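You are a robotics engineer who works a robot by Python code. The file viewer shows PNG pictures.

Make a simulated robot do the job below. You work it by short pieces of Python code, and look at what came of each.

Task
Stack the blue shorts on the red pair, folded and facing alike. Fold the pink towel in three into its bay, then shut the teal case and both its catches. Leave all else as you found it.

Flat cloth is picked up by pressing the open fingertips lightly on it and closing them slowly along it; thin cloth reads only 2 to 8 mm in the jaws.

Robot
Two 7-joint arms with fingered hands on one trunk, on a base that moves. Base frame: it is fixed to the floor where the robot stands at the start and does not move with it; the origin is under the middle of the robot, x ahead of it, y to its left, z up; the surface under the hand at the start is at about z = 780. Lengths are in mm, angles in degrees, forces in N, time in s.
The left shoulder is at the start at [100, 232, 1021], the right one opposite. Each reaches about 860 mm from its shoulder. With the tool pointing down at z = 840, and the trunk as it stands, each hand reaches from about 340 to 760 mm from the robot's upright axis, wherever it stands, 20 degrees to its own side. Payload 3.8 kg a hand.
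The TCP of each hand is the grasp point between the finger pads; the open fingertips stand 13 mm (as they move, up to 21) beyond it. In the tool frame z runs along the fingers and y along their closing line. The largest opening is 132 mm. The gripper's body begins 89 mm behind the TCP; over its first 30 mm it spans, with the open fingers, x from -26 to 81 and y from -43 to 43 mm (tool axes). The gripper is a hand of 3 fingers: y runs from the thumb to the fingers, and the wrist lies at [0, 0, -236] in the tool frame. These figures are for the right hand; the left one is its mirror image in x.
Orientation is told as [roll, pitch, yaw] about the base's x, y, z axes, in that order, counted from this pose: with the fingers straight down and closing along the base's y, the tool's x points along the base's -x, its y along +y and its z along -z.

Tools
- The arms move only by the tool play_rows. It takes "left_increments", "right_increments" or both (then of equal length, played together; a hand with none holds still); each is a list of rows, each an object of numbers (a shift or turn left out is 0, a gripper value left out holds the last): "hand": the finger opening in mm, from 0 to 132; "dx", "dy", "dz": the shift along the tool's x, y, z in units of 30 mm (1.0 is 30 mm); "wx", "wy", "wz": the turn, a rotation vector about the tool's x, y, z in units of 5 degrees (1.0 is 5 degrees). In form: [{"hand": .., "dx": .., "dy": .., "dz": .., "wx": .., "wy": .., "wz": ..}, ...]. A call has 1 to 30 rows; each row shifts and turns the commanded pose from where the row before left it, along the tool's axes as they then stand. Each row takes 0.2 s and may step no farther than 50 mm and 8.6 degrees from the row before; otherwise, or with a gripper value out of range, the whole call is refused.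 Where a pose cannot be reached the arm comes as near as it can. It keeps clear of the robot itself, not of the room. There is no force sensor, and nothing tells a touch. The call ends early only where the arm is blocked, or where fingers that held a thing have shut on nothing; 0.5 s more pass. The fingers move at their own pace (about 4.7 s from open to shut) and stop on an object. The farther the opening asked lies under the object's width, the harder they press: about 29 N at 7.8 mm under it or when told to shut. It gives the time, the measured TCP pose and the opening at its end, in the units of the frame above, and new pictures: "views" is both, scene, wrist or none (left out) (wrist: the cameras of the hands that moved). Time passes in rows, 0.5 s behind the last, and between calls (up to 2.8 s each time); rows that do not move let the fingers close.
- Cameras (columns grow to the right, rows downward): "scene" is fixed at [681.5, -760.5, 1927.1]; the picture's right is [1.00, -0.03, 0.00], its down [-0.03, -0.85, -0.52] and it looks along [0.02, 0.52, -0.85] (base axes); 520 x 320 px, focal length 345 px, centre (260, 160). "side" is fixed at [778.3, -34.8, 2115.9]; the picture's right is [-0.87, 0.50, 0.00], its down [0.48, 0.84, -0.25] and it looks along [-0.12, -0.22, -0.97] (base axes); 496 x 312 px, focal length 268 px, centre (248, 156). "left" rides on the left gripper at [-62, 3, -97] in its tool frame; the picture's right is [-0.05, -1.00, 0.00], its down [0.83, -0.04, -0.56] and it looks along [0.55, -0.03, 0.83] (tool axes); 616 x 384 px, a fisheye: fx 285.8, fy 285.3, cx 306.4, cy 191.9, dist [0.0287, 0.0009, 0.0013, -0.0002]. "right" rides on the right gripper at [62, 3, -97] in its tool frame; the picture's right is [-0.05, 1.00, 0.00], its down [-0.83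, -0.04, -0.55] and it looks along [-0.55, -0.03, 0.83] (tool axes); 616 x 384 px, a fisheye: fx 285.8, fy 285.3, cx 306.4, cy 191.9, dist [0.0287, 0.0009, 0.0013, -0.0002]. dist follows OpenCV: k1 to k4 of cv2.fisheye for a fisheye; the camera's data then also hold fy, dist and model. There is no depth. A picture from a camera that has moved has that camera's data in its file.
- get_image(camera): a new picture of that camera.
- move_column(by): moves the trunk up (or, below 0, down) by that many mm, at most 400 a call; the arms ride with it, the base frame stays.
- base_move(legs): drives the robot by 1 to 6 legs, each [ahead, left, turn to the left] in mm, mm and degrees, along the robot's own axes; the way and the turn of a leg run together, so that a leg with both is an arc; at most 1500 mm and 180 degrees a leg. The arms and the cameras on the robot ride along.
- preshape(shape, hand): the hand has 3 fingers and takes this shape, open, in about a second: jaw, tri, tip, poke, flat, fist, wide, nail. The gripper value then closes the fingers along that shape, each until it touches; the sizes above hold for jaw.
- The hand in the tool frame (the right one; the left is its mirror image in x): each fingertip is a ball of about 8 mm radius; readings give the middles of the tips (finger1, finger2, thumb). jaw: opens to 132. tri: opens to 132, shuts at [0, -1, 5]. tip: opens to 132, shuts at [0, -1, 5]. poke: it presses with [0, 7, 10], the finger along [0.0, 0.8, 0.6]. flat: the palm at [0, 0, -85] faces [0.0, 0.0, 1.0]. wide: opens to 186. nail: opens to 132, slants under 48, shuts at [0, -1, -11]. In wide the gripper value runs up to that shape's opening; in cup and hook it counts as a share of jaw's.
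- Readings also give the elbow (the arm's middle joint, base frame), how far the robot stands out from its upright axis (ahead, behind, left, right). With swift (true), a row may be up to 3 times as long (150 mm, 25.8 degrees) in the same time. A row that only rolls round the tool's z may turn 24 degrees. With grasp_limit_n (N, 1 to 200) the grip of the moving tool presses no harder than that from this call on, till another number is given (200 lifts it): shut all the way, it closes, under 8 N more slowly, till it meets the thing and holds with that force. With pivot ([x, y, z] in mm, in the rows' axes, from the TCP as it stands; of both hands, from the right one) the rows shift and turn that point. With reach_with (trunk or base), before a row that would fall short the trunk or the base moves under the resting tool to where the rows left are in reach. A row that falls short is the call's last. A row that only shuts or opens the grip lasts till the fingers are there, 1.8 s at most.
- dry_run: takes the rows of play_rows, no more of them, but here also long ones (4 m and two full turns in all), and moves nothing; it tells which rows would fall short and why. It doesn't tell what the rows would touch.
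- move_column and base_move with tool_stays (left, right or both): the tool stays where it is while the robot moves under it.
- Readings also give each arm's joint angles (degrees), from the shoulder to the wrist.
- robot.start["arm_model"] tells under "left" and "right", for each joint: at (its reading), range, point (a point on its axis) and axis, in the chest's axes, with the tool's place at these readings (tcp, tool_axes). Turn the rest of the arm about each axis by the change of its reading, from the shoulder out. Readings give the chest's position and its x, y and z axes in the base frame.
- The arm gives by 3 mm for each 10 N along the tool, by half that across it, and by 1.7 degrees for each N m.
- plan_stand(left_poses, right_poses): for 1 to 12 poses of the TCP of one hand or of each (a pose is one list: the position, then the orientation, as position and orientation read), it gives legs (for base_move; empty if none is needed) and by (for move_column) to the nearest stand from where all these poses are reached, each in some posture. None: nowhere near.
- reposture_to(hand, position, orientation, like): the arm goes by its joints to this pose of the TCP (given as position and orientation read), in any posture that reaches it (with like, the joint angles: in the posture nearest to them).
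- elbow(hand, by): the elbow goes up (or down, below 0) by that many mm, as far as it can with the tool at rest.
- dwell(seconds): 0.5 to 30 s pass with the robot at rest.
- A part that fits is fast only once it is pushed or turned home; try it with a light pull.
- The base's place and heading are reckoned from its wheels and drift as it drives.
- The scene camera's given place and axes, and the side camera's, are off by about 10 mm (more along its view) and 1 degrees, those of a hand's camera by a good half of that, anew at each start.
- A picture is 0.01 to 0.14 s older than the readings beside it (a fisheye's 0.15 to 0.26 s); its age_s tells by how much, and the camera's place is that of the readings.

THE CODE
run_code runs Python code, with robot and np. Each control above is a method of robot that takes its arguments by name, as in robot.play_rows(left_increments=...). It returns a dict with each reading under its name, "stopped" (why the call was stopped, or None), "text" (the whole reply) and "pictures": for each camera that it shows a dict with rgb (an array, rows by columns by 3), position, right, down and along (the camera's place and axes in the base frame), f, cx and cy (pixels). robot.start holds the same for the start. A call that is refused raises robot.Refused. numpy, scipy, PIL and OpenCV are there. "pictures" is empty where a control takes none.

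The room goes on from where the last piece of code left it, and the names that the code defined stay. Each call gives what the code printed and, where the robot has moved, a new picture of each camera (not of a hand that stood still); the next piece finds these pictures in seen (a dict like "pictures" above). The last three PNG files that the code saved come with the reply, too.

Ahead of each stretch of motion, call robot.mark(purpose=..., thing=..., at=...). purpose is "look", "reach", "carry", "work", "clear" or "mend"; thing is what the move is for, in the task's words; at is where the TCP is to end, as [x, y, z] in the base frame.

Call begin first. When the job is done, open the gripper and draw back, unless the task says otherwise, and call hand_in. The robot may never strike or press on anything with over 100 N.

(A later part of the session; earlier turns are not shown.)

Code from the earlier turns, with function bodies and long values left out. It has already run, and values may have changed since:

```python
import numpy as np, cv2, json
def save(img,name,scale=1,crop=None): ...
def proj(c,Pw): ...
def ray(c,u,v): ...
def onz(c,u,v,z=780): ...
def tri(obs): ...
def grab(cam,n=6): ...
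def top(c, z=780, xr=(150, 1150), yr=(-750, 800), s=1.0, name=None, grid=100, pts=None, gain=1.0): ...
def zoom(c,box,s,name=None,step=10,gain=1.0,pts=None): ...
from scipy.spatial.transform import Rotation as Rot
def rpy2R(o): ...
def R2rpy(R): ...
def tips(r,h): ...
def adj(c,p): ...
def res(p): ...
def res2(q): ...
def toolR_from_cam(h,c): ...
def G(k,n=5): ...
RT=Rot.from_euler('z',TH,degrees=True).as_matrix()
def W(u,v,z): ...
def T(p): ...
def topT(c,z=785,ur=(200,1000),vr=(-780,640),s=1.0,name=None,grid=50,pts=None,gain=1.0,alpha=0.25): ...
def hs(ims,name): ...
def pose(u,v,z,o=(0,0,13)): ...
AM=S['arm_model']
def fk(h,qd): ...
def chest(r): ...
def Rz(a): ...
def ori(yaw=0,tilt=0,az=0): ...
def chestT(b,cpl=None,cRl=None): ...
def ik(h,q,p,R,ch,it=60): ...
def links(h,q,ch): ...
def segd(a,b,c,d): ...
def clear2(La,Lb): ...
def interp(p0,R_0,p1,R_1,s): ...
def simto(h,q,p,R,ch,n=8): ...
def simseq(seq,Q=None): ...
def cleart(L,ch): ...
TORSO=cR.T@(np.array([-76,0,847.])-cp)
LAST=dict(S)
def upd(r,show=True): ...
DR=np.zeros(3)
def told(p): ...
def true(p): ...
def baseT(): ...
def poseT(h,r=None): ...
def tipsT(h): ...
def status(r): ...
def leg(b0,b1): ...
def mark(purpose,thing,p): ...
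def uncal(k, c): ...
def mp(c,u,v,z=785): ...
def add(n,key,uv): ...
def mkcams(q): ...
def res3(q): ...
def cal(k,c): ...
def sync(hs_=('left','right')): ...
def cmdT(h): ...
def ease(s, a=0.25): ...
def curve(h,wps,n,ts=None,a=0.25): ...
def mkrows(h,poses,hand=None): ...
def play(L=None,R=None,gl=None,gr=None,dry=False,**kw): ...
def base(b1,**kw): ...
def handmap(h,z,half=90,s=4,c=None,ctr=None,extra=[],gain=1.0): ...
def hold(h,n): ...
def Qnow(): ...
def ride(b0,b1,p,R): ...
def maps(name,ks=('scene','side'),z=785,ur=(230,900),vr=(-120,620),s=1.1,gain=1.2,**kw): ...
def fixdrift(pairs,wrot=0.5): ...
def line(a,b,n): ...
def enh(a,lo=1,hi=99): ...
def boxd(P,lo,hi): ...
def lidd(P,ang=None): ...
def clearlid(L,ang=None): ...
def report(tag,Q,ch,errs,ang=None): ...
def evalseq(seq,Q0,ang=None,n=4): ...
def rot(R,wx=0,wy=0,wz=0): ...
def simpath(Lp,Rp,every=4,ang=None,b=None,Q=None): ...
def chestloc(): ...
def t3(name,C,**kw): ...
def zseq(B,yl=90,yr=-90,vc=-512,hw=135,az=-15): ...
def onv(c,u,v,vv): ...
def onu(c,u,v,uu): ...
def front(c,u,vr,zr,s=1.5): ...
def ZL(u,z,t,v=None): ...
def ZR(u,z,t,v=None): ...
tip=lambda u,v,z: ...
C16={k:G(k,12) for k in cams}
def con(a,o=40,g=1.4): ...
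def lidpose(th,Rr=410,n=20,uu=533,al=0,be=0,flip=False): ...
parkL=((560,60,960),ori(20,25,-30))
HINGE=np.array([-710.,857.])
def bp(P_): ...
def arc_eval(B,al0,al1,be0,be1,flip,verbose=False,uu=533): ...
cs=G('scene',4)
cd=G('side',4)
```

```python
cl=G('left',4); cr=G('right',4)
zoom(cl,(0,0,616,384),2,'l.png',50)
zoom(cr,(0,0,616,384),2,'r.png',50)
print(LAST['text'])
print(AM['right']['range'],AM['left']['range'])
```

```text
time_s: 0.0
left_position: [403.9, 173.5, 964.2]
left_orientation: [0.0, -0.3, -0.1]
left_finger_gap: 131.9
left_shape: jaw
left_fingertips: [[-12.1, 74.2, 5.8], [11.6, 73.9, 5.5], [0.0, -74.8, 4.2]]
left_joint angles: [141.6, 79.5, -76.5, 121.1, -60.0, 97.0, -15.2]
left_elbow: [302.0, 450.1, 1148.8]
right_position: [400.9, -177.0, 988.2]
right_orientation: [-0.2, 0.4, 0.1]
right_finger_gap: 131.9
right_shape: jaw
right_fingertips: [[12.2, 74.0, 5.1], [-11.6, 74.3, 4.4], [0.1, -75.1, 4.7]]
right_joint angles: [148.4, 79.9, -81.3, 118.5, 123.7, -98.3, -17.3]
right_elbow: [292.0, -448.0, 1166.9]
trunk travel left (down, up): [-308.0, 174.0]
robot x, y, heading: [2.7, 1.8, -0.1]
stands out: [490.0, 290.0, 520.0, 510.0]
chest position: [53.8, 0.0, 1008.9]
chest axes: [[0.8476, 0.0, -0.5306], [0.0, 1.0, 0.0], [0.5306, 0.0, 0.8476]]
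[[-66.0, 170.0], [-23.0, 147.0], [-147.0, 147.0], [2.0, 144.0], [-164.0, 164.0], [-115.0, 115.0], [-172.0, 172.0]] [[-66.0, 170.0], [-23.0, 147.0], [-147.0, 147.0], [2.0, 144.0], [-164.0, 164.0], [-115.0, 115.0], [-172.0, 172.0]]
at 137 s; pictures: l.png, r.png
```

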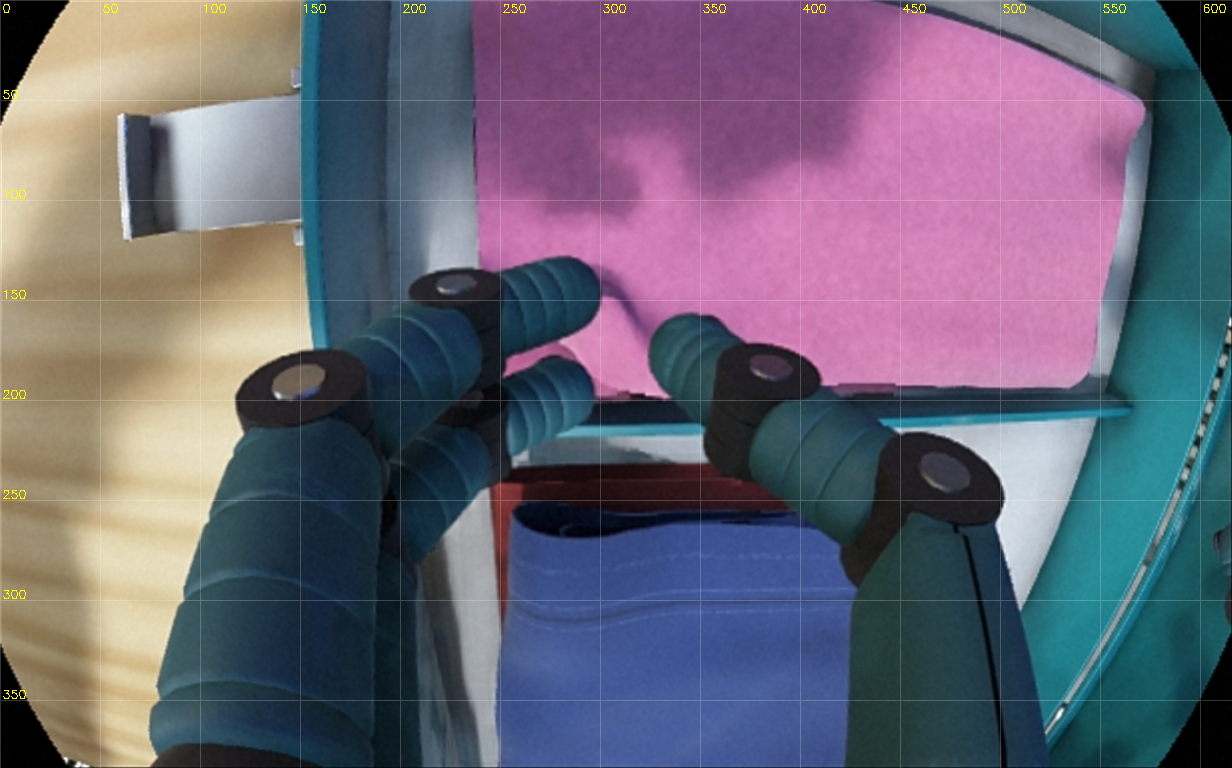

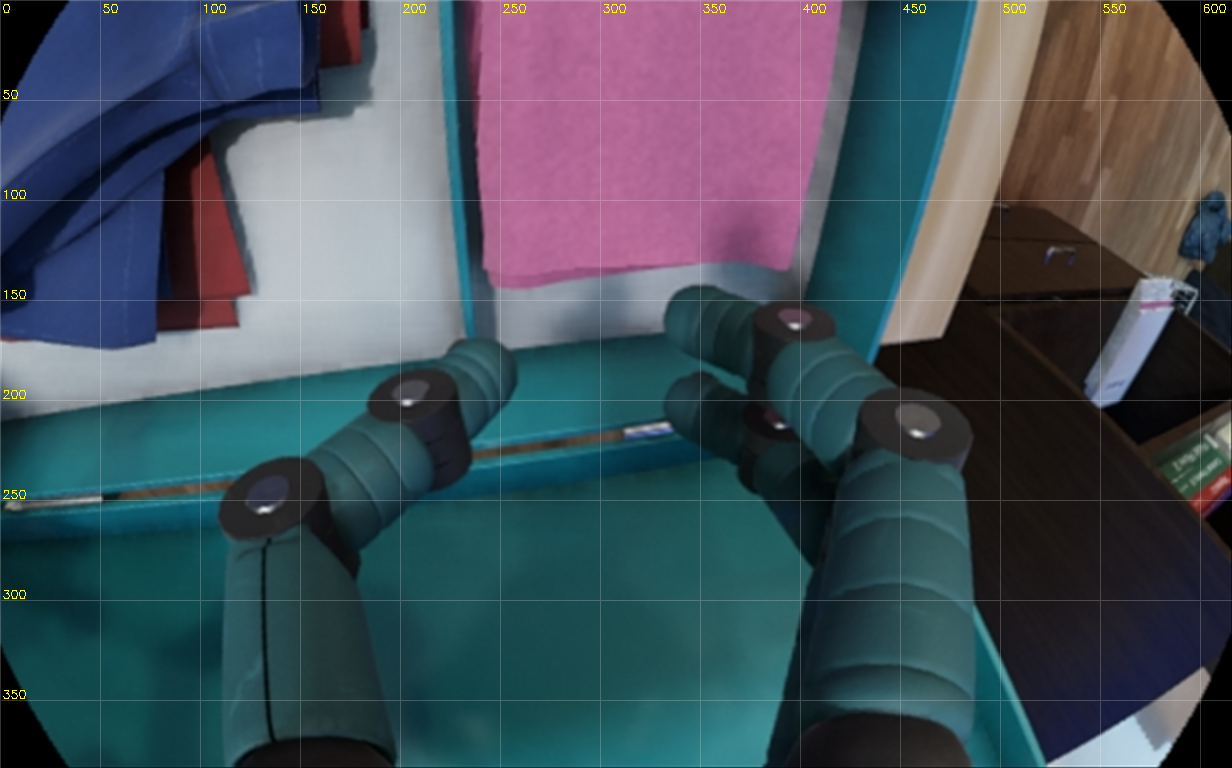

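```python
def arcR(B,al0,al1,be0,be1,flip=True,uu=520,verbose=False,h='right',Q0=None):
    q=(Q0 or Qnow())[h].copy(); ch=chestT(B,*chestloc()); out=[]
    P0=lidpose(100,Rr=470,uu=uu-30,al=al0,be=be0,flip=flip)
    q=simto(h,q,np.array([520,-560,1150]),interp(np.zeros(3),cmdT(h)[1],np.zeros(3),P0[1],0.5)[1],ch,n=4)[0]
    q=simto(h,q,*P0,ch,n=4)[0]
    for th in(100,85,70,55,40,20,0):
        s=1-th/100; P_=lidpose(th,uu=uu,al=al0+(al1-al0)*s,be=be0+(be1-be0)*s,flip=flip); q,ep,er=simto(h,q,*P_,ch,n=3)
        L=links(h,q,ch); rg=np.array(AM[h]['range']); m=np.minimum(q-rg[:,0],rg[:,1]-q)
        out.append((ep+3*er,min(clearlid(L,th)[:2]),cleart(L,ch),m.min(),m.argmin()+1))
        if verbose: print(th,q.round().astype(int).tolist(),L[0][1].round(),L[1][1].round(),np.round(out[-1]),clearlid(L,th))
    return np.array(out)
import time; t0=time.time()
for B in [tuple(baseT()),(40,-260,-15),(40,-360,-10),(40,-300,0),(40,-250,-30)]:
    for al0,al1,be0,be1 in[(-20,25,55,55),(-25,30,45,50),(-10,20,60,60)]:
        o=arcR(B,al0,al1,be0,be1)
        print(np.round(B),al0,al1,be0,be1,'err',o[:,0].round(),'lid',o[:,1],'torso %.0f'%o[:,2].min(),'mar',o[:,3].round(),o[:,4])
print(time.time()-t0)
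```

```text
[  35. -142.  -16.] -20 25 55 55 err [ 69. 134. 208. 279. 358. 460. 550.] lid [ 97.  88.  61.  55.  63. 100. 183.] torso 140 mar [0. 0. 0. 0. 0. 0. 0.] [4. 1. 1. 1. 1. 1. 1.]
[  35. -142.  -16.] -25 30 45 50 err [ 25. 118. 176. 246. 323. 428. 527.] lid [104. 120.  73.  60.  64.  99. 184.] torso 141 mar [0. 0. 0. 0. 0. 0. 0.] [4. 1. 1. 1. 1. 1. 1.]
[  35. -142.  -16.] -10 20 60 60 err [ 63. 142. 222. 299. 385. 489. 582.] lid [ 72.  77.  51.  49.  62. 100. 183.] torso 140 mar [0. 0. 0. 0. 0. 0. 0.] [4. 1. 1. 1. 1. 1. 1.]
[  40 -260  -15] -20 25 55 55 err [0. 0. 0. 0. 0. 0. 0.] lid [ -8. -11.   9.  32.  50.  67.  74.] torso 102 mar [24. 19. 14.  8.  3.  1.  0.] [1. 1. 6. 6. 6. 6. 6.]
[  40 -260  -15] -25 30 45 50 err [0. 0. 0. 0. 0. 0. 0.] lid [-12. -19.  11.  42.  60.  82.  88.] torso 120 mar [17. 12.  8.  4.  2.  1.  1.] [6. 6. 6. 6. 6. 6. 6.]
[  40 -260  -15] -10 20 60 60 err [0. 0. 0. 0. 0. 0. 0.] lid [-4. -4. 10. 28. 41. 53. 60.] torso 86 mar [28. 22. 18. 12.  5.  1.  0.] [1. 1. 1. 6. 6. 6. 6.]
[  40 -360  -10] -20 25 55 55 err [0. 0. 0. 0. 0. 0. 0.] lid [-5. 13. 31. 46. 57. 66. 68.] torso 130 mar [19. 12.  6.  2.  1.  1.  1.] [1. 6. 6. 6. 6. 6. 6.]
[  40 -360  -10] -25 30 45 50 err [0. 0. 0. 0. 0. 0. 0.] lid [-15.  13.  38.  55.  71.  80.  82.] torso 146 mar [10.  5.  2.  1.  0.  1.  1.] [6. 6. 6. 6. 6. 6. 6.]
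[  40 -360  -10] -10 20 60 60 err [0. 0. 0. 0. 0. 0. 0.] lid [ 5. 17. 30. 40. 47. 54. 54.] torso 115 mar [23. 16. 11.  5.  2.  1.  1.] [1. 1. 6. 6. 6. 6. 6.]
[  40 -300    0] -20 25 55 55 err [ 0.  0.  0.  0.  0.  0. 22.] lid [-33. -15.  -5.  12.  37.  77.  81.] torso 120 mar [15.  7.  0.  0.  0.  0.  0.] [6. 6. 6. 6. 6. 6. 6.]
[  40 -300    0] -25 30 45 50 err [ 0.  0. 11. 16.  1.  0. 25.] lid [-44. -15.  -2.  11.  37.  82.  94.] torso 139 mar [2. 1. 0. 0. 0. 2. 0.] [1. 6. 1. 1. 1. 7. 6.]
[  40 -300    0] -10 20 60 60 err [ 0.  0.  0.  0.  0.  0. 18.] lid [-22.  -8.   0.   7.  35.  63.  67.] torso 102 mar [22. 14.  5.  0.  0.  0.  0.] [1. 6. 6. 6. 6. 6. 6.]
[  40 -250  -30] -20 25 55 55 err [0. 0. 0. 0. 0. 0. 0.] lid [10. 10. 16. 35. 51. 64. 70.] torso 91 mar [24. 19. 14. 11. 10. 10.  8.] [1. 1. 1. 1. 1. 6. 6.]
[  40 -250  -30] -25 30 45 50 err [0. 0. 0. 0. 0. 0. 0.] lid [21. 12. 17. 41. 63. 79. 86.] torso 108 mar [17. 14. 11.  9.  8. 10.  9.] [1. 1. 1. 1. 1. 6. 6.]
[  40 -250  -30] -10 20 60 60 err [0. 0. 0. 0. 0. 0. 0.] lid [ 8. 10. 17. 31. 44. 52. 56.] torso 75 mar [27. 22. 16. 12. 10. 11.  7.] [1. 1. 1. 1. 1. 6. 6.]
3.6474037170410156
at 137 s; pictures: none, as the robot has not moved
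```

```python
rng=np.random.default_rng(0)
def score(x,h,flip):
    B=(42,x[0],x[1]); o=arcR(B,*x[2:6],flip=flip,uu=x[6],h=h)
    return o[:,0].max()*3+max(0,45-o[:,1].min())+max(0,40-o[:,2].min())+2*max(0,14-o[:,3].min())+0.02*abs(x[0]+142)+0.1*abs(x[1]+15.6),o
def search(h,flip,lo,hi,n=60,m=90):
    lo=np.array(lo,float);hi=np.array(hi,float); best=[]
    for i in range(n):
        x=lo+(hi-lo)*rng.random(len(lo)); best.append((score(x,h,flip)[0],x))
    best.sort(key=lambda t:t[0]); s,x=best[0]
    for i in range(m):
        y=np.clip(x+(hi-lo)*rng.normal(size=len(lo))*0.12*(1-i/m*0.7),lo,hi); s2=score(y,h,flip)[0]
        if s2<s: s,x=s2,y
    o=score(x,h,flip)[1]; print(h,flip,'score %.1f'%s,x.round(),'err',o[:,0].round(),'lid',o[:,1],'torso %.0f'%o[:,2].min(),'mar',o[:,3].round(),o[:,4]); return x
t0=time.time()
xR=search('right',True,[-600,-60,-30,-5,20,20,512],[-150,5,20,35,65,65,545],40,60); print(time.time()-t0)
xL=search('left',True,[-600,-75,-35,-5,-10,-10,512],[-150,0,10,35,38,38,545],40,60); print(time.time()-t0)
```

```text
right True score 36.0 [-361.  -13.   20.   -0.   50.   62.  517.] err [0. 0. 0. 0. 0. 0. 0.] lid [39. 52. 57. 58. 55. 48. 36.] torso 92 mar [25. 16.  9.  6.  4.  3.  3.] [1. 1. 1. 1. 1. 6. 6.]
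15.04984164237976
left True score 259.9 [-537.  -24.  -12.   15.   18.   -9.  517.] err [55. 19. 15.  0.  0.  0.  0.] lid [ 94. 133. 165. 136.  48. -13.  80.] torso 279 mar [0. 0. 0. 0. 1. 2. 0.] [1. 1. 1. 1. 1. 1. 2.]
62.91725516319275
at 137 s; pictures: none, as the robot has not moved
```

```python
for B,pr in[((42,-361,-13),(20,0,50,62)),((42,-300,-28),(20,10,50,58)),((42,-340,-28),(15,5,50,58)),((42,-280,-35),(15,10,45,55)),((42,-400,-25),(15,5,50,58))]:
    print(B,pr); arcR(B,*pr,uu=520,verbose=True)
```

```text
(42, -361, -13) (20, 0, 50, 62)
100 [145, 93, -57, 77, 112, -86, 122] [ 159. -896. 1150.] [ 339. -877. 1389.] [  0.  38. 384.  25.   1.] [78, 38, 29, -11, 80]
85 [154, 83, -59, 92, 98, -91, 134] [ 196. -865. 1185.] [ 334. -724. 1410.] [  0.  52. 387.  16.   1.] [71, 52, 27, -11, 78]
70 [161, 68, -64, 101, 87, -98, 142] [ 241. -808. 1225.] [ 330. -574. 1388.] [  0.  58. 379.   9.   1.] [68, 58, 25, -11, 77]
55 [164, 51, -71, 106, 79, -105, 148] [ 284. -723. 1251.] [ 325. -437. 1327.] [  0.  58. 326.   6.   1.] [73, 58, 23, -12, 75]
40 [166, 32, -81, 105, 73, -110, 152] [ 313. -621. 1253.] [ 321. -323. 1231.] [  0.  56. 248.   4.   1.] [88, 56, 21, -12, 73]
20 [165, 7, -97, 98, 68, -112, 152] [ 325. -487. 1203.] [ 316. -222. 1065.] [  0.  49. 154.   3.   6.] [116, 49, 17, -12, 71]
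0 [157, -17, -116, 85, 65, -112, 146] [ 314. -392. 1097.] [ 311. -189.  877.] [ 0. 37. 95.  3.  6.] [133, 37, 14, -13, 68]
(42, -300, -28) (20, 10, 50, 58)
100 [146, 69, -58, 50, 114, -86, 104] [ 142. -808. 1175.] [ 339. -877. 1389.] [  0.   8. 382.  24.   1.] [72, 8, 29, -11, 80]
85 [152, 68, -62, 74, 103, -82, 118] [ 138. -795. 1197.] [ 336. -729. 1411.] [  0.  34. 382.  18.   1.] [99, 34, 27, -11, 79]
70 [159, 60, -67, 89, 91, -84, 130] [ 159. -759. 1226.] [ 333. -581. 1393.] [  0.  51. 376.  11.   1.] [109, 51, 26, -11, 78]
55 [164, 47, -73, 98, 81, -89, 140] [ 196. -698. 1250.] [ 330. -444. 1336.] [  0.  63. 340.   6.   1.] [112, 63, 25, -11, 76]
40 [166, 31, -79, 101, 73, -96, 147] [ 238. -614. 1253.] [ 327. -329. 1246.] [  0.  66. 261.   4.   1.] [119, 66, 23, -12, 75]
20 [166, 7, -92, 98, 65, -102, 152] [ 277. -489. 1210.] [ 323. -221. 1085.] [  0.  64. 150.   4.   1.] [137, 64, 21, -12, 74]
0 [162, -19, -110, 86, 63, -103, 152] [ 281. -383. 1112.] [ 319. -177.  899.] [ 0. 59. 79.  4.  2.] [157, 59, 19, -12, 72]
(42, -340, -28) (15, 5, 50, 58)
100 [146, 70, -58, 62, 110, -83, 111] [ 136. -850. 1176.] [ 339. -865. 1395.] [  0.  24. 383.  24.   1.] [88, 24, 29, -11, 80]
85 [154, 65, -63, 78, 99, -83, 123] [ 147. -823. 1208.] [ 336. -716. 1414.] [  0.  42. 380.  16.   1.] [105, 42, 28, -11, 79]
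70 [161, 55, -68, 89, 88, -87, 133] [ 175. -772. 1240.] [ 333. -568. 1392.] [  0.  55. 369.   9.   1.] [110, 55, 27, -11, 78]
55 [166, 40, -73, 95, 79, -93, 141] [ 212. -698. 1259.] [ 330. -433. 1332.] [  0.  61. 324.   4.   1.] [114, 61, 25, -11, 77]
40 [168, 23, -79, 95, 72, -99, 145] [ 248. -608. 1252.] [ 327. -319. 1239.] [  0.  61. 250.   2.   1.] [121, 61, 24, -11, 76]
20 [168, -2, -92, 89, 65, -104, 147] [ 273. -484. 1196.] [ 323. -215. 1075.] [  0.  57. 149.   2.   1.] [135, 57, 22, -12, 74]
0 [149, -23, -104, 75, 46, -114, 136] [ 295. -423. 1053.] [ 320. -175.  888.] [ 0. 30. 79.  0.  2.] [109, 30, 20, -12, 73]
(42, -280, -35) (15, 10, 45, 55)
100 [156, 46, -74, 13, 122, -94, 82] [ 170. -707. 1220.] [ 346. -865. 1403.] [ 10.   5. 356.  11.   4.] [63, 5, 30, -15, 79]
85 [161, 56, -78, 56, 114, -81, 104] [ 121. -732. 1234.] [ 348. -720. 1428.] [  0.  34. 371.   9.   1.] [95, 34, 34, -10, 84]
70 [167, 52, -81, 77, 102, -78, 119] [ 122. -705. 1258.] [ 344. -571. 1406.] [  0.  57. 365.   3.   1.] [123, 57, 32, -10, 83]
55 [169, 42, -81, 89, 88, -82, 132] [ 154. -654. 1271.] [ 340. -433. 1346.] [  0.  69. 339.   1.   1.] [132, 69, 31, -11, 81]
40 [170, 26, -83, 95, 77, -90, 142] [ 199. -583. 1263.] [ 336. -317. 1253.] [  0.  75. 267.   0.   1.] [135, 75, 29, -11, 80]
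20 [170, 3, -92, 93, 68, -97, 149] [ 245. -467. 1214.] [ 331. -210. 1089.] [  0.  74. 153.   0.   1.] [150, 74, 26, -11, 78]
0 [167, -23, -110, 82, 65, -98, 150] [ 254. -363. 1114.] [ 326. -167.  901.] [ 0. 69. 72.  0.  2.] [167, 69, 23, -12, 76]
(42, -400, -25) (15, 5, 50, 58)
100 [147, 74, -58, 75, 108, -81, 123] [ 142. -914. 1175.] [ 339. -865. 1395.] [  0.  48. 385.  23.   1.] [109, 48, 30, -11, 80]
85 [157, 64, -63, 85, 97, -85, 133] [ 171. -869. 1217.] [ 336. -716. 1414.] [  0.  60. 380.  13.   1.] [112, 60, 28, -11, 79]
70 [164, 50, -68, 90, 87, -91, 140] [ 205. -800. 1252.] [ 333. -568. 1392.] [  0.  66. 361.   6.   1.] [114, 66, 27, -11, 78]
55 [168, 33, -72, 90, 79, -97, 145] [ 240. -710. 1265.] [ 330. -433. 1332.] [  0.  64. 311.   2.   1.] [118, 64, 25, -11, 77]
40 [169, 15, -78, 87, 72, -103, 146] [ 266. -612. 1245.] [ 327. -319. 1239.] [  0.  58. 245.   1.   1.] [123, 58, 24, -11, 76]
20 [169, -10, -90, 76, 67, -105, 143] [ 271. -492. 1175.] [ 323. -215. 1075.] [  0.  49. 153.   1.   1.] [130, 49, 22, -12, 74]
0 [141, -23, -98, 60, 36, -115, 125] [ 307. -479. 1026.] [ 369. -210.  912.] [ 84.  17. 109.   0.   2.] [85, 17, -15, -15, 35]
at 137 s; pictures: none, as the robot has not moved
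```

```python
zoom(cd,(195,55,355,145),6,'arm.png',10)
Q=Qnow(); ch=chestT(baseT(),*chestloc()); L=links('right',Q['right'],ch)
for a,b,r in L[:3]:
    for p in (a,(a+b)/2,b):
        pw=W(*p); d=(pw-cd['position'])@cd['along']; print(p.round(),np.round(proj(cd,pw),1),'mm/px %.2f'%(d/cd['f']))
print(ch, TORSO)
```

```text
[  68. -393. 1015.] [333.4  91.9] mm/px 4.52
[ 175. -509. 1054.] [300.2  85. ] mm/px 4.39
[ 281. -624. 1093.] [264.9  77.8] mm/px 4.27
[ 281. -624. 1093.] [264.9  77.8] mm/px 4.27
[ 424. -601. 1131.] [243.6  97.8] mm/px 4.02
[ 567. -579. 1168.] [219.6 120.5] mm/px 3.78
[ 567. -579. 1168.] [219.6 120.5] mm/px 3.78
[ 584. -585. 1102.] [217.2 128.6] mm/px 4.01
[ 601. -591. 1037.] [215.2 135.8] mm/px 4.24
(array([  85.07089517, -155.84089351, 1007.5       ]), array([[ 0.81591926,  0.26733158,  0.51261348],
       [-0.22632668,  0.96356468, -0.14213963],
       [-0.532     ,  0.        ,  0.8467    ]])) [ -24.11434    0.      -206.09832]
at 137 s; pictures: arm.png
```

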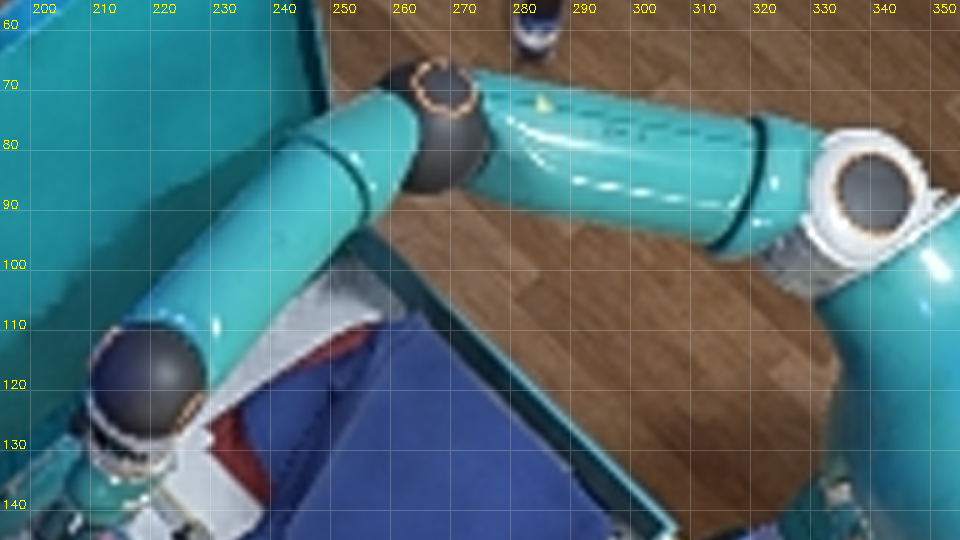

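```python
def boxclear(L,lo,hi):
    t=np.linspace(0,1,15)[:,None]; return min(float(boxd(a+(b-a)*t,np.array(lo,float),np.array(hi,float)).min()-r) for a,b,r in L)
def arcR2(B,al0,al1,be0,be1,uu=520,verbose=False,flip=True):
    h='right'; q=Qnow()[h].copy(); ch=chestT(B,*chestloc()); out=[]
    P0=lidpose(100,Rr=470,uu=uu-30,al=al0,be=be0,flip=flip)
    q=simto(h,q,np.array([520,-560,1150]),interp(np.zeros(3),cmdT(h)[1],np.zeros(3),P0[1],0.5)[1],ch,n=3)[0]
    q=simto(h,q,*P0,ch,n=3)[0]
    for th in(100,85,65,45,22,0):
        s=1-th/100; P_=lidpose(th,uu=uu,al=al0+(al1-al0)*s,be=be0+(be1-be0)*s,flip=flip); q,ep,er=simto(h,q,*P_,ch,n=2)
        L=links(h,q,ch); rg=np.array(AM[h]['range']); m=np.minimum(q-rg[:,0],rg[:,1]-q)
        out.append((ep+3*er,min(clearlid(L,th)[:2]),cleart(L,ch),m.min(),m.argmin()+1,boxclear(L,(355,-317,825),(392,-250,843))))
        if verbose: print(th,q.round().astype(int).tolist(),L[0][1].round(),L[1][1].round(),np.round(out[-1]),clearlid(L,th))
    return np.array(out)
def score2(x):
    B=(42,x[0],x[1]); o=arcR2(B,*x[2:6],uu=x[6])
    return o[:,0].max()*3+max(0,30-o[:,1].min())+max(0,40-o[:,2].min())+3*max(0,12-o[:,3].min())+max(0,25-o[:,5].min())+0.02*abs(x[0]+142)+0.1*abs(x[1]+15.6),o
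from scipy.optimize import differential_evolution
t0=time.time()
res=differential_evolution(lambda x:score2(x)[0],[(-420,-170),(-40,5),(-10,28),(5,32),(30,60),(35,60),(515,535)],popsize=6,maxiter=14,seed=1,polish=False,tol=0)
print(res.fun,res.x.round(),time.time()-t0)
x=res.x; arcR2((42,x[0],x[1]),*x[2:6],uu=x[6],verbose=True);
for p,e in sorted(zip(res.population.round().tolist(),res.population_energies.round(1)),key=lambda t:t[1])[:10]: print(p,e)
```

```text
18.802596294310767 [-346.  -15.   22.   26.   53.   54.  532.] 24.044774532318115
100 [142, 91, -56, 76, 112, -80, 121] [ 152. -884. 1147.] [ 343. -876. 1377.] [  0.  30. 384.  28.   1. 377.] [82, 30, 24, -12, 76]
85 [151, 82, -59, 89, 99, -85, 133] [ 184. -857. 1178.] [ 342. -737. 1401.] [  0.  51. 387.  19.   1. 378.] [77, 51, 24, -12, 75]
65 [159, 65, -65, 100, 87, -93, 147] [ 240. -787. 1224.] [ 342. -551. 1377.] [  0.  67. 376.  11.   1. 380.] [75, 67, 23, -12, 75]
45 [163, 43, -75, 103, 78, -100, 156] [ 294. -677. 1247.] [ 341. -385. 1292.] [  0.  74. 306.   7.   1. 337.] [88, 74, 23, -12, 75]
22 [162, 16, -89, 97, 71, -106, 162] [ 331. -531. 1212.] [ 341. -243. 1131.] [  0.  77. 202.   8.   1. 192.] [116, 77, 22, -12, 74]
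0 [155, -10, -107, 83, 68, -107, 161] [ 332. -420. 1111.] [ 340. -176.  938.] [  0.  74. 130.   8.   6.  33.] [139, 74, 22, -12, 74]
[-346.0, -15.0, 22.0, 26.0, 53.0, 54.0, 532.0] 18.8
[-346.0, -15.0, 23.0, 24.0, 53.0, 58.0, 535.0] 19.2
[-350.0, -16.0, 26.0, 28.0, 54.0, 56.0, 533.0] 19.6
[-365.0, -15.0, 18.0, 25.0, 57.0, 56.0, 532.0] 19.8
[-359.0, -12.0, 26.0, 29.0, 53.0, 53.0, 529.0] 19.8
[-346.0, -16.0, 22.0, 28.0, 55.0, 48.0, 531.0] 19.9
[-352.0, -15.0, 23.0, 27.0, 52.0, 57.0, 524.0] 20.3
[-365.0, -14.0, 23.0, 29.0, 54.0, 55.0, 531.0] 20.4
[-356.0, -14.0, 27.0, 29.0, 50.0, 51.0, 529.0] 20.4
[-346.0, -17.0, 22.0, 27.0, 55.0, 47.0, 531.0] 20.6
at 137 s; pictures: none, as the robot has not moved
```

```python
cs=G('scene',10); cd=G('side',10)
for c in (cs,cd): print([np.round(proj(c,W(u,-797,1255)),1) for u in (498,567)])
zoom(cs,(245,285,325,320),12,'t1.png',5)
zoom(cd,(165,45,210,82),20,'t2.png',5)
```

```text
[array([251.4, 311. ]), array([288. , 300.2])]
[array([192.1,  58.9]), array([177.4,  70.2])]
at 137 s; pictures: t1.png, t2.png
```

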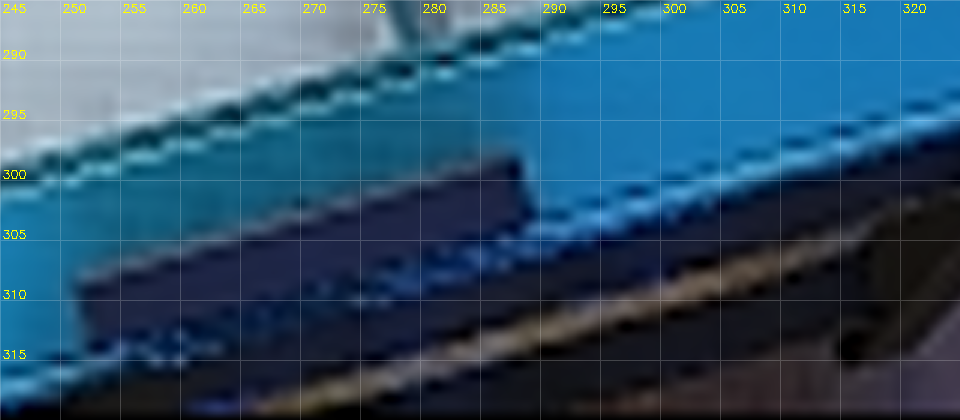

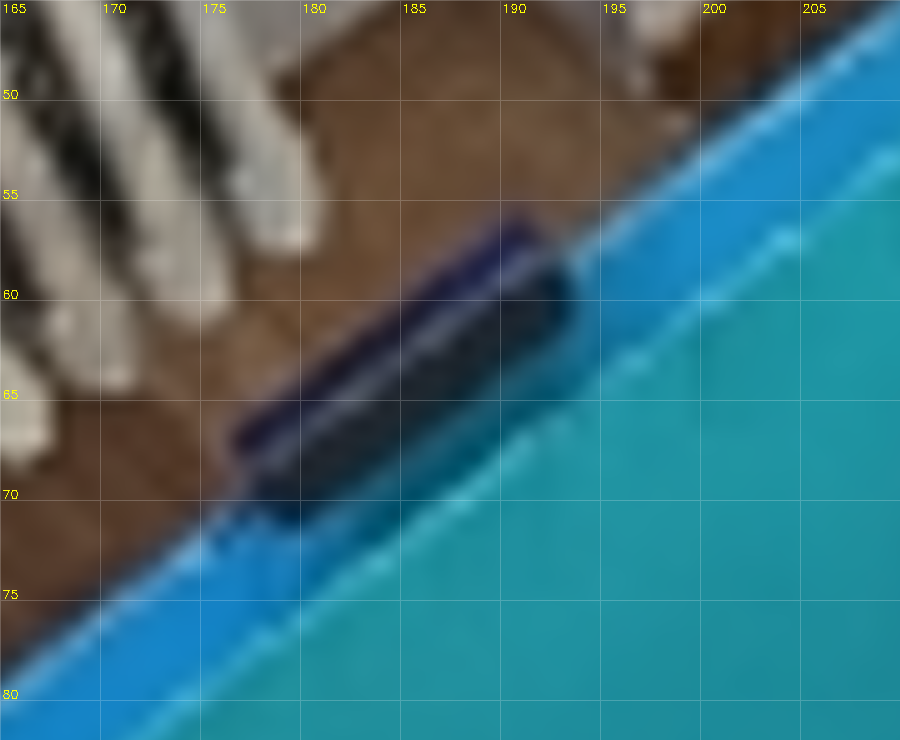

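```python
cl=G('left',8)
zoom(cl,(215,105,385,235),7,'l.png',10,1.0)
def lidpose2(th,Rr=410,n=22,uu=533,g=14,be=56,roll=0,H=None):
    H=HINGE if H is None else H
    a=np.radians(th); rad=np.array([0,np.cos(a),np.sin(a)]); nor=np.array([0,-np.sin(a),np.cos(a)]); U=np.array([1.,0,0])
    p=np.array([uu,H[0],H[1]])+Rr*rad+n*nor; b=np.radians(be); g=np.radians(g)
    x=U*np.cos(b)+rad*np.sin(b); z0=-rad*np.cos(b)+U*np.sin(b)
    z=z0*np.cos(g)-nor*np.sin(g); y=np.cross(z,x)
    return p,np.stack([x,y,z],1)@Rz(roll)
print(Rot.from_matrix(lidpose(50,al=24,be=54,flip=True)[1].T@lidpose2(50)[1]).as_rotvec(degrees=True))
B1=np.array([42,-346,-15.]); B0=baseT()
def ride(pose,Bf,Bt):
    Rm=Rz(Bt[2]-Bf[2]); return Rm@(np.asarray(pose[0],float)-[Bf[0],Bf[1],0])+[Bt[0],Bt[1],0],Rm@pose[1]
pre=lidpose2(99.5,Rr=465,uu=495,n=30); print(pre[0].round())
preR=ride(pre,B1,B0); waitL=((683,-160,885),ori(-90,55,-90)); preL=ride(waitL,B1,B0); print(preR[0].round(),preL[0].round())
Rp=curve('right',[((560,-570,1120),interp(np.zeros(3),cmdT('right')[1],np.zeros(3),preR[1],0.45)[1]),preR],24)
Lp=curve('left',[((660,-300,950),interp(np.zeros(3),cmdT('left')[1],np.zeros(3),preL[1],0.25)[1]),preL],24)
print('turn R',np.degrees(Rot.from_matrix(cmdT('right')[1].T@preR[1]).magnitude()))
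Q=simpath(Lp,Rp,2)
play(Lp,Rp,dry=True)
```

```text
[  0.09485605  -0.43897775 -19.70620162]
[ 495. -816. 1311.]
[ 483. -617. 1311.] [678.  37. 885.]
turn R 107.51643756240752
1 err 0 arms 94 torso 285 lid 299/70 [129, 22, -63, 51, -105, 93, -21] [128, 65, -73, 65, 91, -92, 10] eL [ 479.  -89. 1056.] eR [ 279. -625. 1096.]
3 err 0 arms 120 torso 303 lid 322/68 [127, 28, -61, 60, -104, 93, -22] [129, 67, -71, 66, 94, -94, 15] eL [ 494.  -55. 1058.] eR [ 272. -629. 1103.]
5 err 0 arms 170 torso 324 lid 361/64 [125, 37, -58, 73, -103, 91, -27] [131, 69, -68, 66, 98, -96, 23] eL [ 508.   -3. 1060.] eR [ 260. -634. 1115.]
7 err 0 arms 245 torso 343 lid 406/62 [120, 48, -55, 85, -101, 88, -35] [133, 72, -65, 67, 103, -97, 33] eL [ 515.   62. 1049.] eR [ 244. -641. 1126.]
9 err 0 arms 312 torso 355 lid 452/62 [114, 58, -50, 94, -98, 82, -46] [136, 75, -63, 67, 107, -97, 43] eL [ 509.  125. 1034.] eR [ 228. -648. 1136.]
11 err 0 arms 358 torso 361 lid 499/64 [106, 68, -45, 100, -92, 75, -60] [138, 78, -60, 68, 110, -97, 54] eL [ 491.  184. 1021.] eR [ 211. -654. 1143.]
13 err 0 arms 359 torso 363 lid 547/65 [96, 76, -39, 101, -83, 69, -79] [140, 81, -59, 68, 112, -96, 64] eL [ 464.  235. 1011.] eR [ 193. -660. 1150.]
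15 err 0 arms 360 torso 362 lid 597/64 [86, 83, -32, 99, -71, 65, -101] [143, 84, -57, 68, 113, -94, 75] eL [ 434.  274. 1005.] eR [ 177. -665. 1156.]
17 err 0 arms 361 torso 358 lid 648/64 [74, 87, -25, 93, -58, 66, -126] [146, 86, -56, 67, 113, -93, 85] eL [410. 299. 998.] eR [ 161. -668. 1161.]
19 err 0 arms 362 torso 354 lid 692/67 [66, 87, -19, 85, -50, 72, -146] [149, 87, -55, 67, 112, -92, 93] eL [398. 309. 987.] eR [ 150. -669. 1166.]
21 err 0 arms 362 torso 352 lid 719/72 [63, 86, -17, 79, -47, 77, -156] [151, 88, -55, 66, 111, -91, 99] eL [396. 311. 977.] eR [ 144. -669. 1169.]
23 err 0 arms 362 torso 351 lid 728/73 [62, 85, -17, 77, -46, 79, -160] [151, 88, -55, 66, 110, -91, 100] eL [396. 310. 974.] eR [ 143. -669. 1170.]
DRY max step 28 mm 6.0 deg: every row is in reach
left fingertips at the last pose, as now bent (base frame): [[665.0, 180.0, 893.0], [663.0, 193.0, 873.0], [637.0, 182.0, 884.0]]
right fingertips at the last pose, as now bent (base frame): [[628.0, -512.0, 1310.0], [614.0, -512.0, 1291.0], [600.0, -469.0, 1316.0]]
at 137 s; pictures: scene, side, l.png
```

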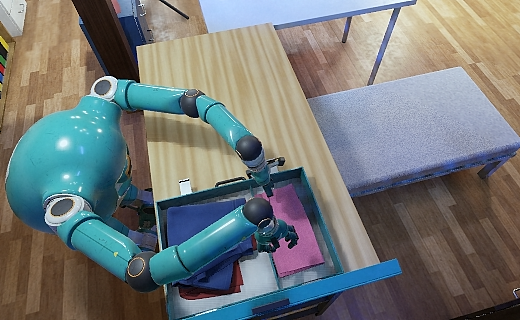

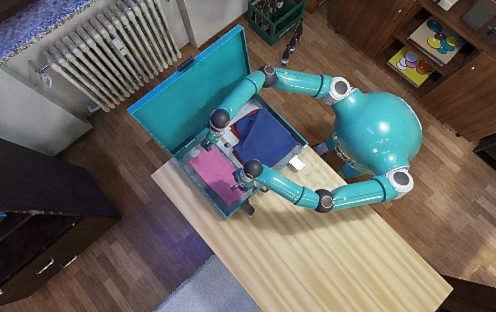

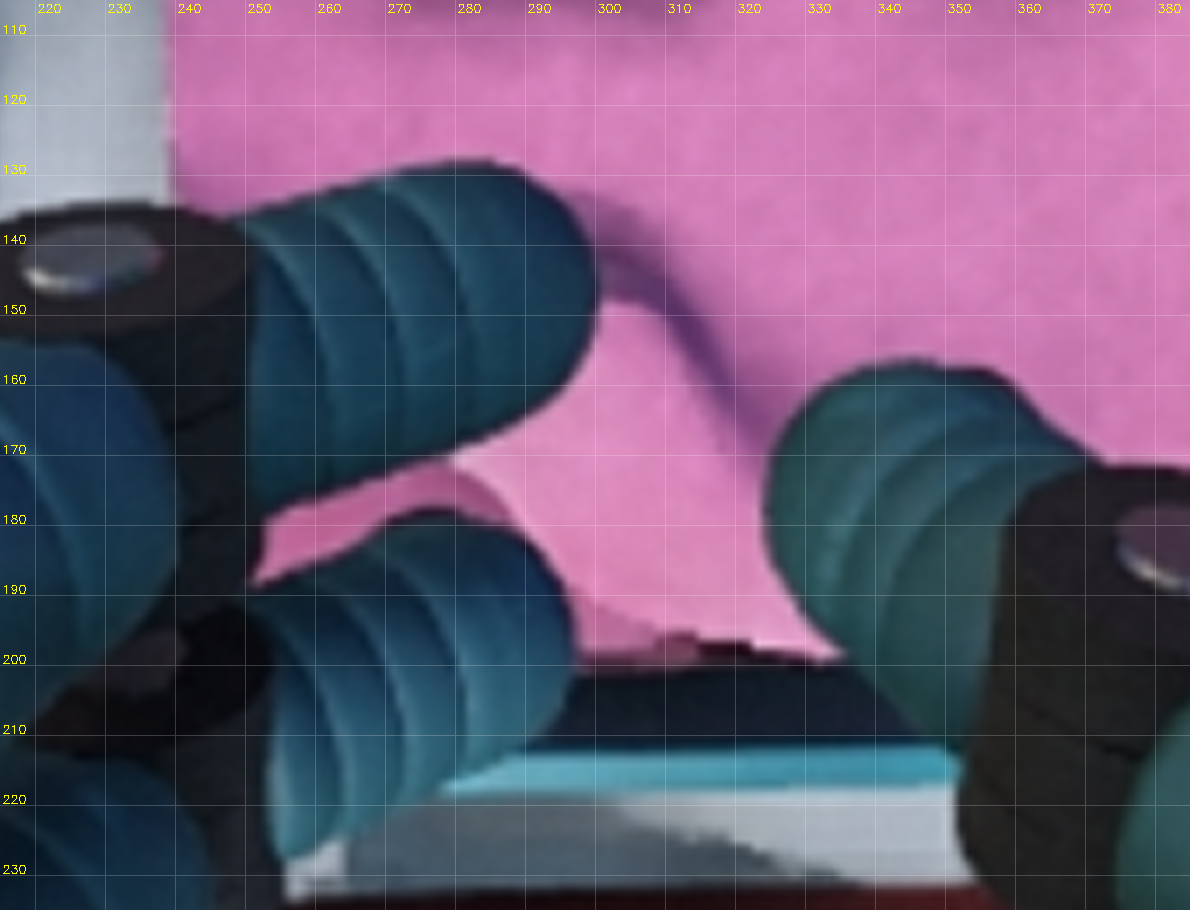

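```python
def rep(tag,Q,ch,ang,e=0):
    L={h:links(h,Q[h],ch) for h in Q}
    print('%-8s err %.0f arms %.0f torso %.0f lid %d/%d'%(tag,e,clear2(L['left'],L['right']),min(cleart(L[h],ch) for h in L),min(clearlid(L['left'],ang)[:3]),min(clearlid(L['right'],ang)[:3])),Q['left'].round().astype(int).tolist(),Q['right'].round().astype(int).tolist(),'eL',L['left'][0][1].round(),'eR',L['right'][0][1].round())
def rest(Q0,B1,g=14,be=56,azF=-75,azN=-125,tl=55,roll=0):
    Q={h:Q0[h].copy() for h in Q0}
    for s in (0.33,0.66,0.85,1): rep('base',Q,chestT(B0+(B1-B0)*s,*chestloc()),100)
    ch=chestT(B1,*chestloc())
    for th in (100,85,65,45,22,0):
        Q['right'],ep,er=simto('right',Q['right'],*lidpose2(th,g=g,be=be,roll=roll),ch,n=4); rep('th%d'%th,Q,ch,th,ep+3*er)
    Rr=lidpose2(0,g=g,be=be,roll=roll)[1]
    for tag,p,R in [('out',(490,-265,905),Rr),('up',(450,-330,1000),Rr),('park',(430,-560,1040),ori(0,45,0)@Rz(0))]:
        Q['right'],ep,er=simto('right',Q['right'],p,R,ch,n=6); rep(tag,Q,ch,0,ep+3*er)
    RF=ori(azF,tl,azF); RN=ori(azN,tl,azN)
    for tag,p,R in [('F0',(683,-250,810),RF),('F1',(683,-295,868),RF),('mid',(520,-220,900),ori((azF+azN)/2,tl,(azF+azN)/2)),('N0',(362,-250,810),RN),('N1',(362,-295,868),RN)]:
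        Q['left'],ep,er=simto('left',Q['left'],p,R,ch,n=6); rep(tag,Q,ch,0,ep+3*er)
rest(Q,B1)
```

```text
base     err 0 arms 362 torso 351 lid 671/25 [62, 85, -17, 77, -46, 79, -160] [151, 88, -55, 66, 110, -91, 100] eL [396. 244. 974.] eR [ 147. -736. 1170.]
base     err 0 arms 362 torso 351 lid 606/16 [62, 85, -17, 77, -46, 79, -160] [151, 88, -55, 66, 110, -91, 100] eL [397. 178. 974.] eR [ 151. -803. 1170.]
base     err 0 arms 362 torso 351 lid 568/28 [62, 85, -17, 77, -46, 79, -160] [151, 88, -55, 66, 110, -91, 100] eL [397. 140. 974.] eR [ 153. -841. 1170.]
base     err 0 arms 362 torso 351 lid 538/48 [62, 85, -17, 77, -46, 79, -160] [151, 88, -55, 66, 110, -91, 100] eL [398. 110. 974.] eR [ 155. -872. 1170.]
th100    err 0 arms 363 torso 351 lid 538/24 [62, 85, -17, 77, -46, 79, -160] [141, 91, -56, 75, 113, -79, 102] eL [398. 110. 974.] eR [ 151. -885. 1144.]
th85     err 0 arms 362 torso 351 lid 509/24 [62, 85, -17, 77, -46, 79, -160] [150, 83, -58, 89, 100, -84, 114] eL [398. 110. 974.] eR [ 183. -859. 1176.]
th65     err 0 arms 362 torso 351 lid 412/24 [62, 85, -17, 77, -46, 79, -160] [159, 65, -65, 100, 87, -93, 127] eL [398. 110. 974.] eR [ 241. -789. 1223.]
th45     err 0 arms 313 torso 307 lid 279/24 [62, 85, -17, 77, -46, 79, -160] [163, 43, -74, 103, 78, -101, 136] eL [398. 110. 974.] eR [ 295. -677. 1247.]
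th22     err 0 arms 126 torso 204 lid 163/24 [62, 85, -17, 77, -46, 79, -160] [162, 15, -89, 97, 72, -106, 141] eL [398. 110. 974.] eR [ 331. -529. 1212.]
th0      err 0 arms 47 torso 131 lid 166/24 [62, 85, -17, 77, -46, 79, -160] [154, -10, -107, 82, 68, -108, 139] eL [398. 110. 974.] eR [ 331. -416. 1109.]
out      err 0 arms -14 torso 114 lid 166/65 [62, 85, -17, 77, -46, 79, -160] [160, -15, -101, 80, 73, -112, 139] eL [398. 110. 974.] eR [ 305. -389. 1123.]
up       err 10 arms 10 torso 106 lid 166/94 [62, 85, -17, 77, -46, 79, -160] [170, 3, -94, 102, 82, -115, 142] eL [398. 110. 974.] eR [ 297. -453. 1214.]
park     err 0 arms 363 torso 223 lid 166/147 [62, 85, -17, 77, -46, 79, -160] [127, 69, -39, 140, 87, -104, -7] eL [398. 110. 974.] eR [ 265. -843. 1110.]
F0       err 0 arms 364 torso 223 lid 96/147 [57, 83, -24, 98, -60, 47, -139] [127, 69, -39, 140, 87, -104, -7] eL [391. 113. 951.] eR [ 265. -843. 1110.]
F1       err 0 arms 354 torso 223 lid 59/147 [69, 82, -29, 101, -66, 49, -126] [127, 69, -39, 140, 87, -104, -7] eL [415.  94. 968.] eR [ 265. -843. 1110.]
mid      err 0 arms 329 torso 223 lid 142/147 [16, 97, 20, 113, -35, 63, -157] [127, 69, -39, 140, 87, -104, -7] eL [ 320.  158. 1025.] eR [ 265. -843. 1110.]
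N0       err 0 arms 321 torso 153 lid 84/147 [20, 91, 3, 133, -44, 63, -168] [127, 69, -39, 140, 87, -104, -7] eL [317. 161. 983.] eR [ 265. -843. 1110.]
N1       err 0 arms 262 torso 146 lid 48/147 [45, 94, -10, 136, -39, 60, -156] [127, 69, -39, 140, 87, -104, -7] eL [ 358.  140. 1003.] eR [ 265. -843. 1110.]
at 137 s; pictures: none, as the robot has not moved
```

```python
for sg in (25,-25):
    Rt=ori(-75,55,-75)@Rz(sg); q=simto('left',Qnow()['left'],*ride(((670,-165,885),Rt),B1,B0),chestT(B0,*chestloc()),n=10)[0]; print(sg,q.round(),Rt.round(2).T.tolist())
RF=ori(-75,55,-75)@Rz(-25)
pre=lidpose2(99.5,Rr=472,uu=482,n=28)
preR=ride(pre,B1,B0); waitL=((670,-165,885),RF); preL=ride(waitL,B1,B0)
Rp=curve('right',[((555,-570,1125),interp(np.zeros(3),cmdT('right')[1],np.zeros(3),preR[1],0.45)[1]),preR],19)
Lp=curve('left',[((655,-310,945),interp(np.zeros(3),cmdT('left')[1],np.zeros(3),preL[1],0.2)[1]),preL],19)
Q=simpath(Lp,Rp,3)
for s in np.linspace(0,1,7): rep('base',Q,chestT(B0+(B1-B0)*s,*chestloc()),100)
play(Lp,Rp,dry=True)
```

```text
25 [  38.   94.   -1.   95.  -45.   57. -172.] [[0.27, 0.61, -0.74], [0.94, 0.0, 0.35], [0.21, -0.79, -0.57]]
-25 [  49.  104.  -22.   95.  -29.   50. -133.] [[-0.54, 0.39, -0.74], [0.81, 0.47, -0.35], [0.21, -0.79, -0.57]]
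2 err 0 arms 116 torso 300 lid 320/68 [128, 27, -61, 58, -104, 93, -19] [129, 67, -71, 66, 93, -93, 14] eL [ 491.  -62. 1059.] eR [ 273. -628. 1103.]
5 err 0 arms 226 torso 338 lid 398/62 [122, 45, -56, 82, -102, 91, -23] [133, 72, -66, 67, 102, -97, 31] eL [ 514.   42. 1052.] eR [ 246. -640. 1125.]
8 err 0 arms 357 torso 359 lid 485/64 [109, 64, -47, 100, -97, 81, -35] [138, 77, -61, 68, 109, -98, 51] eL [ 500.  161. 1027.] eR [ 213. -653. 1143.]
11 err 0 arms 359 torso 365 lid 575/65 [91, 82, -37, 107, -84, 65, -58] [143, 83, -57, 68, 113, -96, 71] eL [ 442.  266. 1016.] eR [ 180. -663. 1156.]
14 err 0 arms 362 torso 361 lid 667/69 [63, 98, -23, 103, -54, 51, -100] [149, 87, -55, 67, 113, -93, 90] eL [ 369.  329. 1035.] eR [ 151. -669. 1166.]
17 err 0 arms 364 torso 358 lid 719/78 [44, 102, -14, 96, -34, 51, -129] [152, 88, -55, 66, 110, -93, 100] eL [ 346.  342. 1043.] eR [ 139. -669. 1172.]
18 err 0 arms 364 torso 358 lid 723/79 [43, 102, -14, 95, -33, 52, -130] [153, 88, -55, 66, 110, -93, 101] eL [ 345.  342. 1042.] eR [ 138. -669. 1172.]
base     err 0 arms 364 torso 358 lid 740/79 [43, 102, -14, 95, -33, 52, -130] [153, 88, -55, 66, 110, -93, 101] eL [ 345.  342. 1042.] eR [ 138. -669. 1172.]
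base     err 0 arms 364 torso 358 lid 707/53 [43, 102, -14, 95, -33, 52, -130] [153, 88, -55, 66, 110, -93, 101] eL [ 345.  309. 1042.] eR [ 140. -703. 1172.]
base     err 0 arms 364 torso 358 lid 674/33 [43, 102, -14, 95, -33, 52, -130] [153, 88, -55, 66, 110, -93, 101] eL [ 346.  276. 1042.] eR [ 142. -737. 1172.]
base     err 0 arms 364 torso 358 lid 641/25 [43, 102, -14, 95, -33, 52, -130] [153, 88, -55, 66, 110, -93, 101] eL [ 346.  242. 1042.] eR [ 144. -770. 1172.]
base     err 0 arms 364 torso 358 lid 608/26 [43, 102, -14, 95, -33, 52, -130] [153, 88, -55, 66, 110, -93, 101] eL [ 346.  209. 1042.] eR [ 146. -804. 1172.]
base     err 0 arms 364 torso 358 lid 575/34 [43, 102, -14, 95, -33, 52, -130] [153, 88, -55, 66, 110, -93, 101] eL [ 346.  175. 1042.] eR [ 149. -838. 1172.]
base     err 0 arms 364 torso 358 lid 542/53 [43, 102, -14, 95, -33, 52, -130] [153, 88, -55, 66, 110, -93, 101] eL [ 347.  142. 1042.] eR [ 151. -872. 1172.]
DRY max step 33 mm 7.5 deg: every row is in reach
left fingertips at the last pose, as now bent (base frame): [[657.0, 182.0, 888.0], [642.0, 188.0, 869.0], [630.0, 169.0, 889.0]]
right fingertips at the last pose, as now bent (base frame): [[614.0, -514.0, 1317.0], [601.0, -514.0, 1298.0], [587.0, -471.0, 1323.0]]
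at 137 s; pictures: scene, side
```

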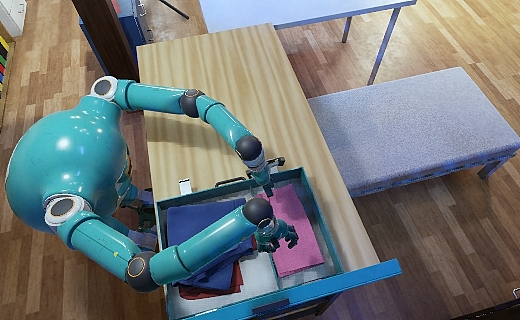

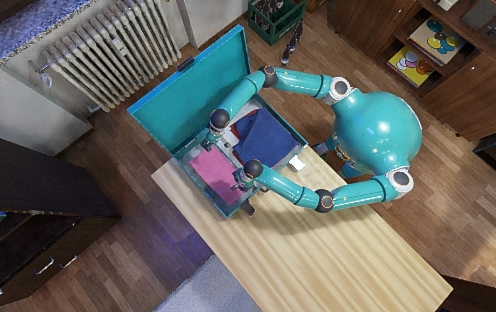

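```python
mark('reach','lid of the teal case',preR[0])
r=play(Lp,Rp,gl=None,gr=46)
print(LAST['right_elbow'],T(np.array(LAST['right_elbow'])).round(),LAST['right_joint angles'],LAST['left_joint angles'])
cs=G('scene',6); cd=G('side',6); cr=G('right',4)
a=topT(cs,800,(250,820),(-730,-240),1.6,'a.png'); b=topT(cd,800,(250,820),(-730,-240),1.6,'b.png')
zoom(cr,(0,0,616,384),2,'r.png',50)
```

```text
t 140.8 stopped None base [  35.2 -142.2  -15.6] chest z 1007.0
  left [665.5  32.3 886.5] rpy [-30.9 -47.8 -36.7] gap 8.8 q [40, 99, -8, 94, -38, 54, -126] elb [ 346.  344. 1026.]
  right [ 469.3 -615.9 1317.2] rpy [-30.5  55.  165.9] gap 45.6 q [153, 89, -55, 66, 110, -92, 101] elb [ 137. -670. 1171.]
   left meas-cmd [0.3 0.3 1.5] tips [[-11.7, 13.3, 5.2], [11.8, 12.6, 5.8], [0.5, -13.2, 3.7]]
   right meas-cmd [-0.7  0.5 -0.7] tips [[12.3, 30.7, 5.3], [-11.7, 31.0, 4.8], [0.5, -32.2, 3.6]]
[283.0, -623.0, 1171.1] [ 136. -671. 1171.] [152.8, 88.7, -54.8, 66.2, 110.3, -92.4, 100.9] [40.2, 98.6, -7.5, 94.5, -38.2, 54.1, -126.5]
at 141 s; pictures: scene, right, left, side, a.png, b.png, r.png
```

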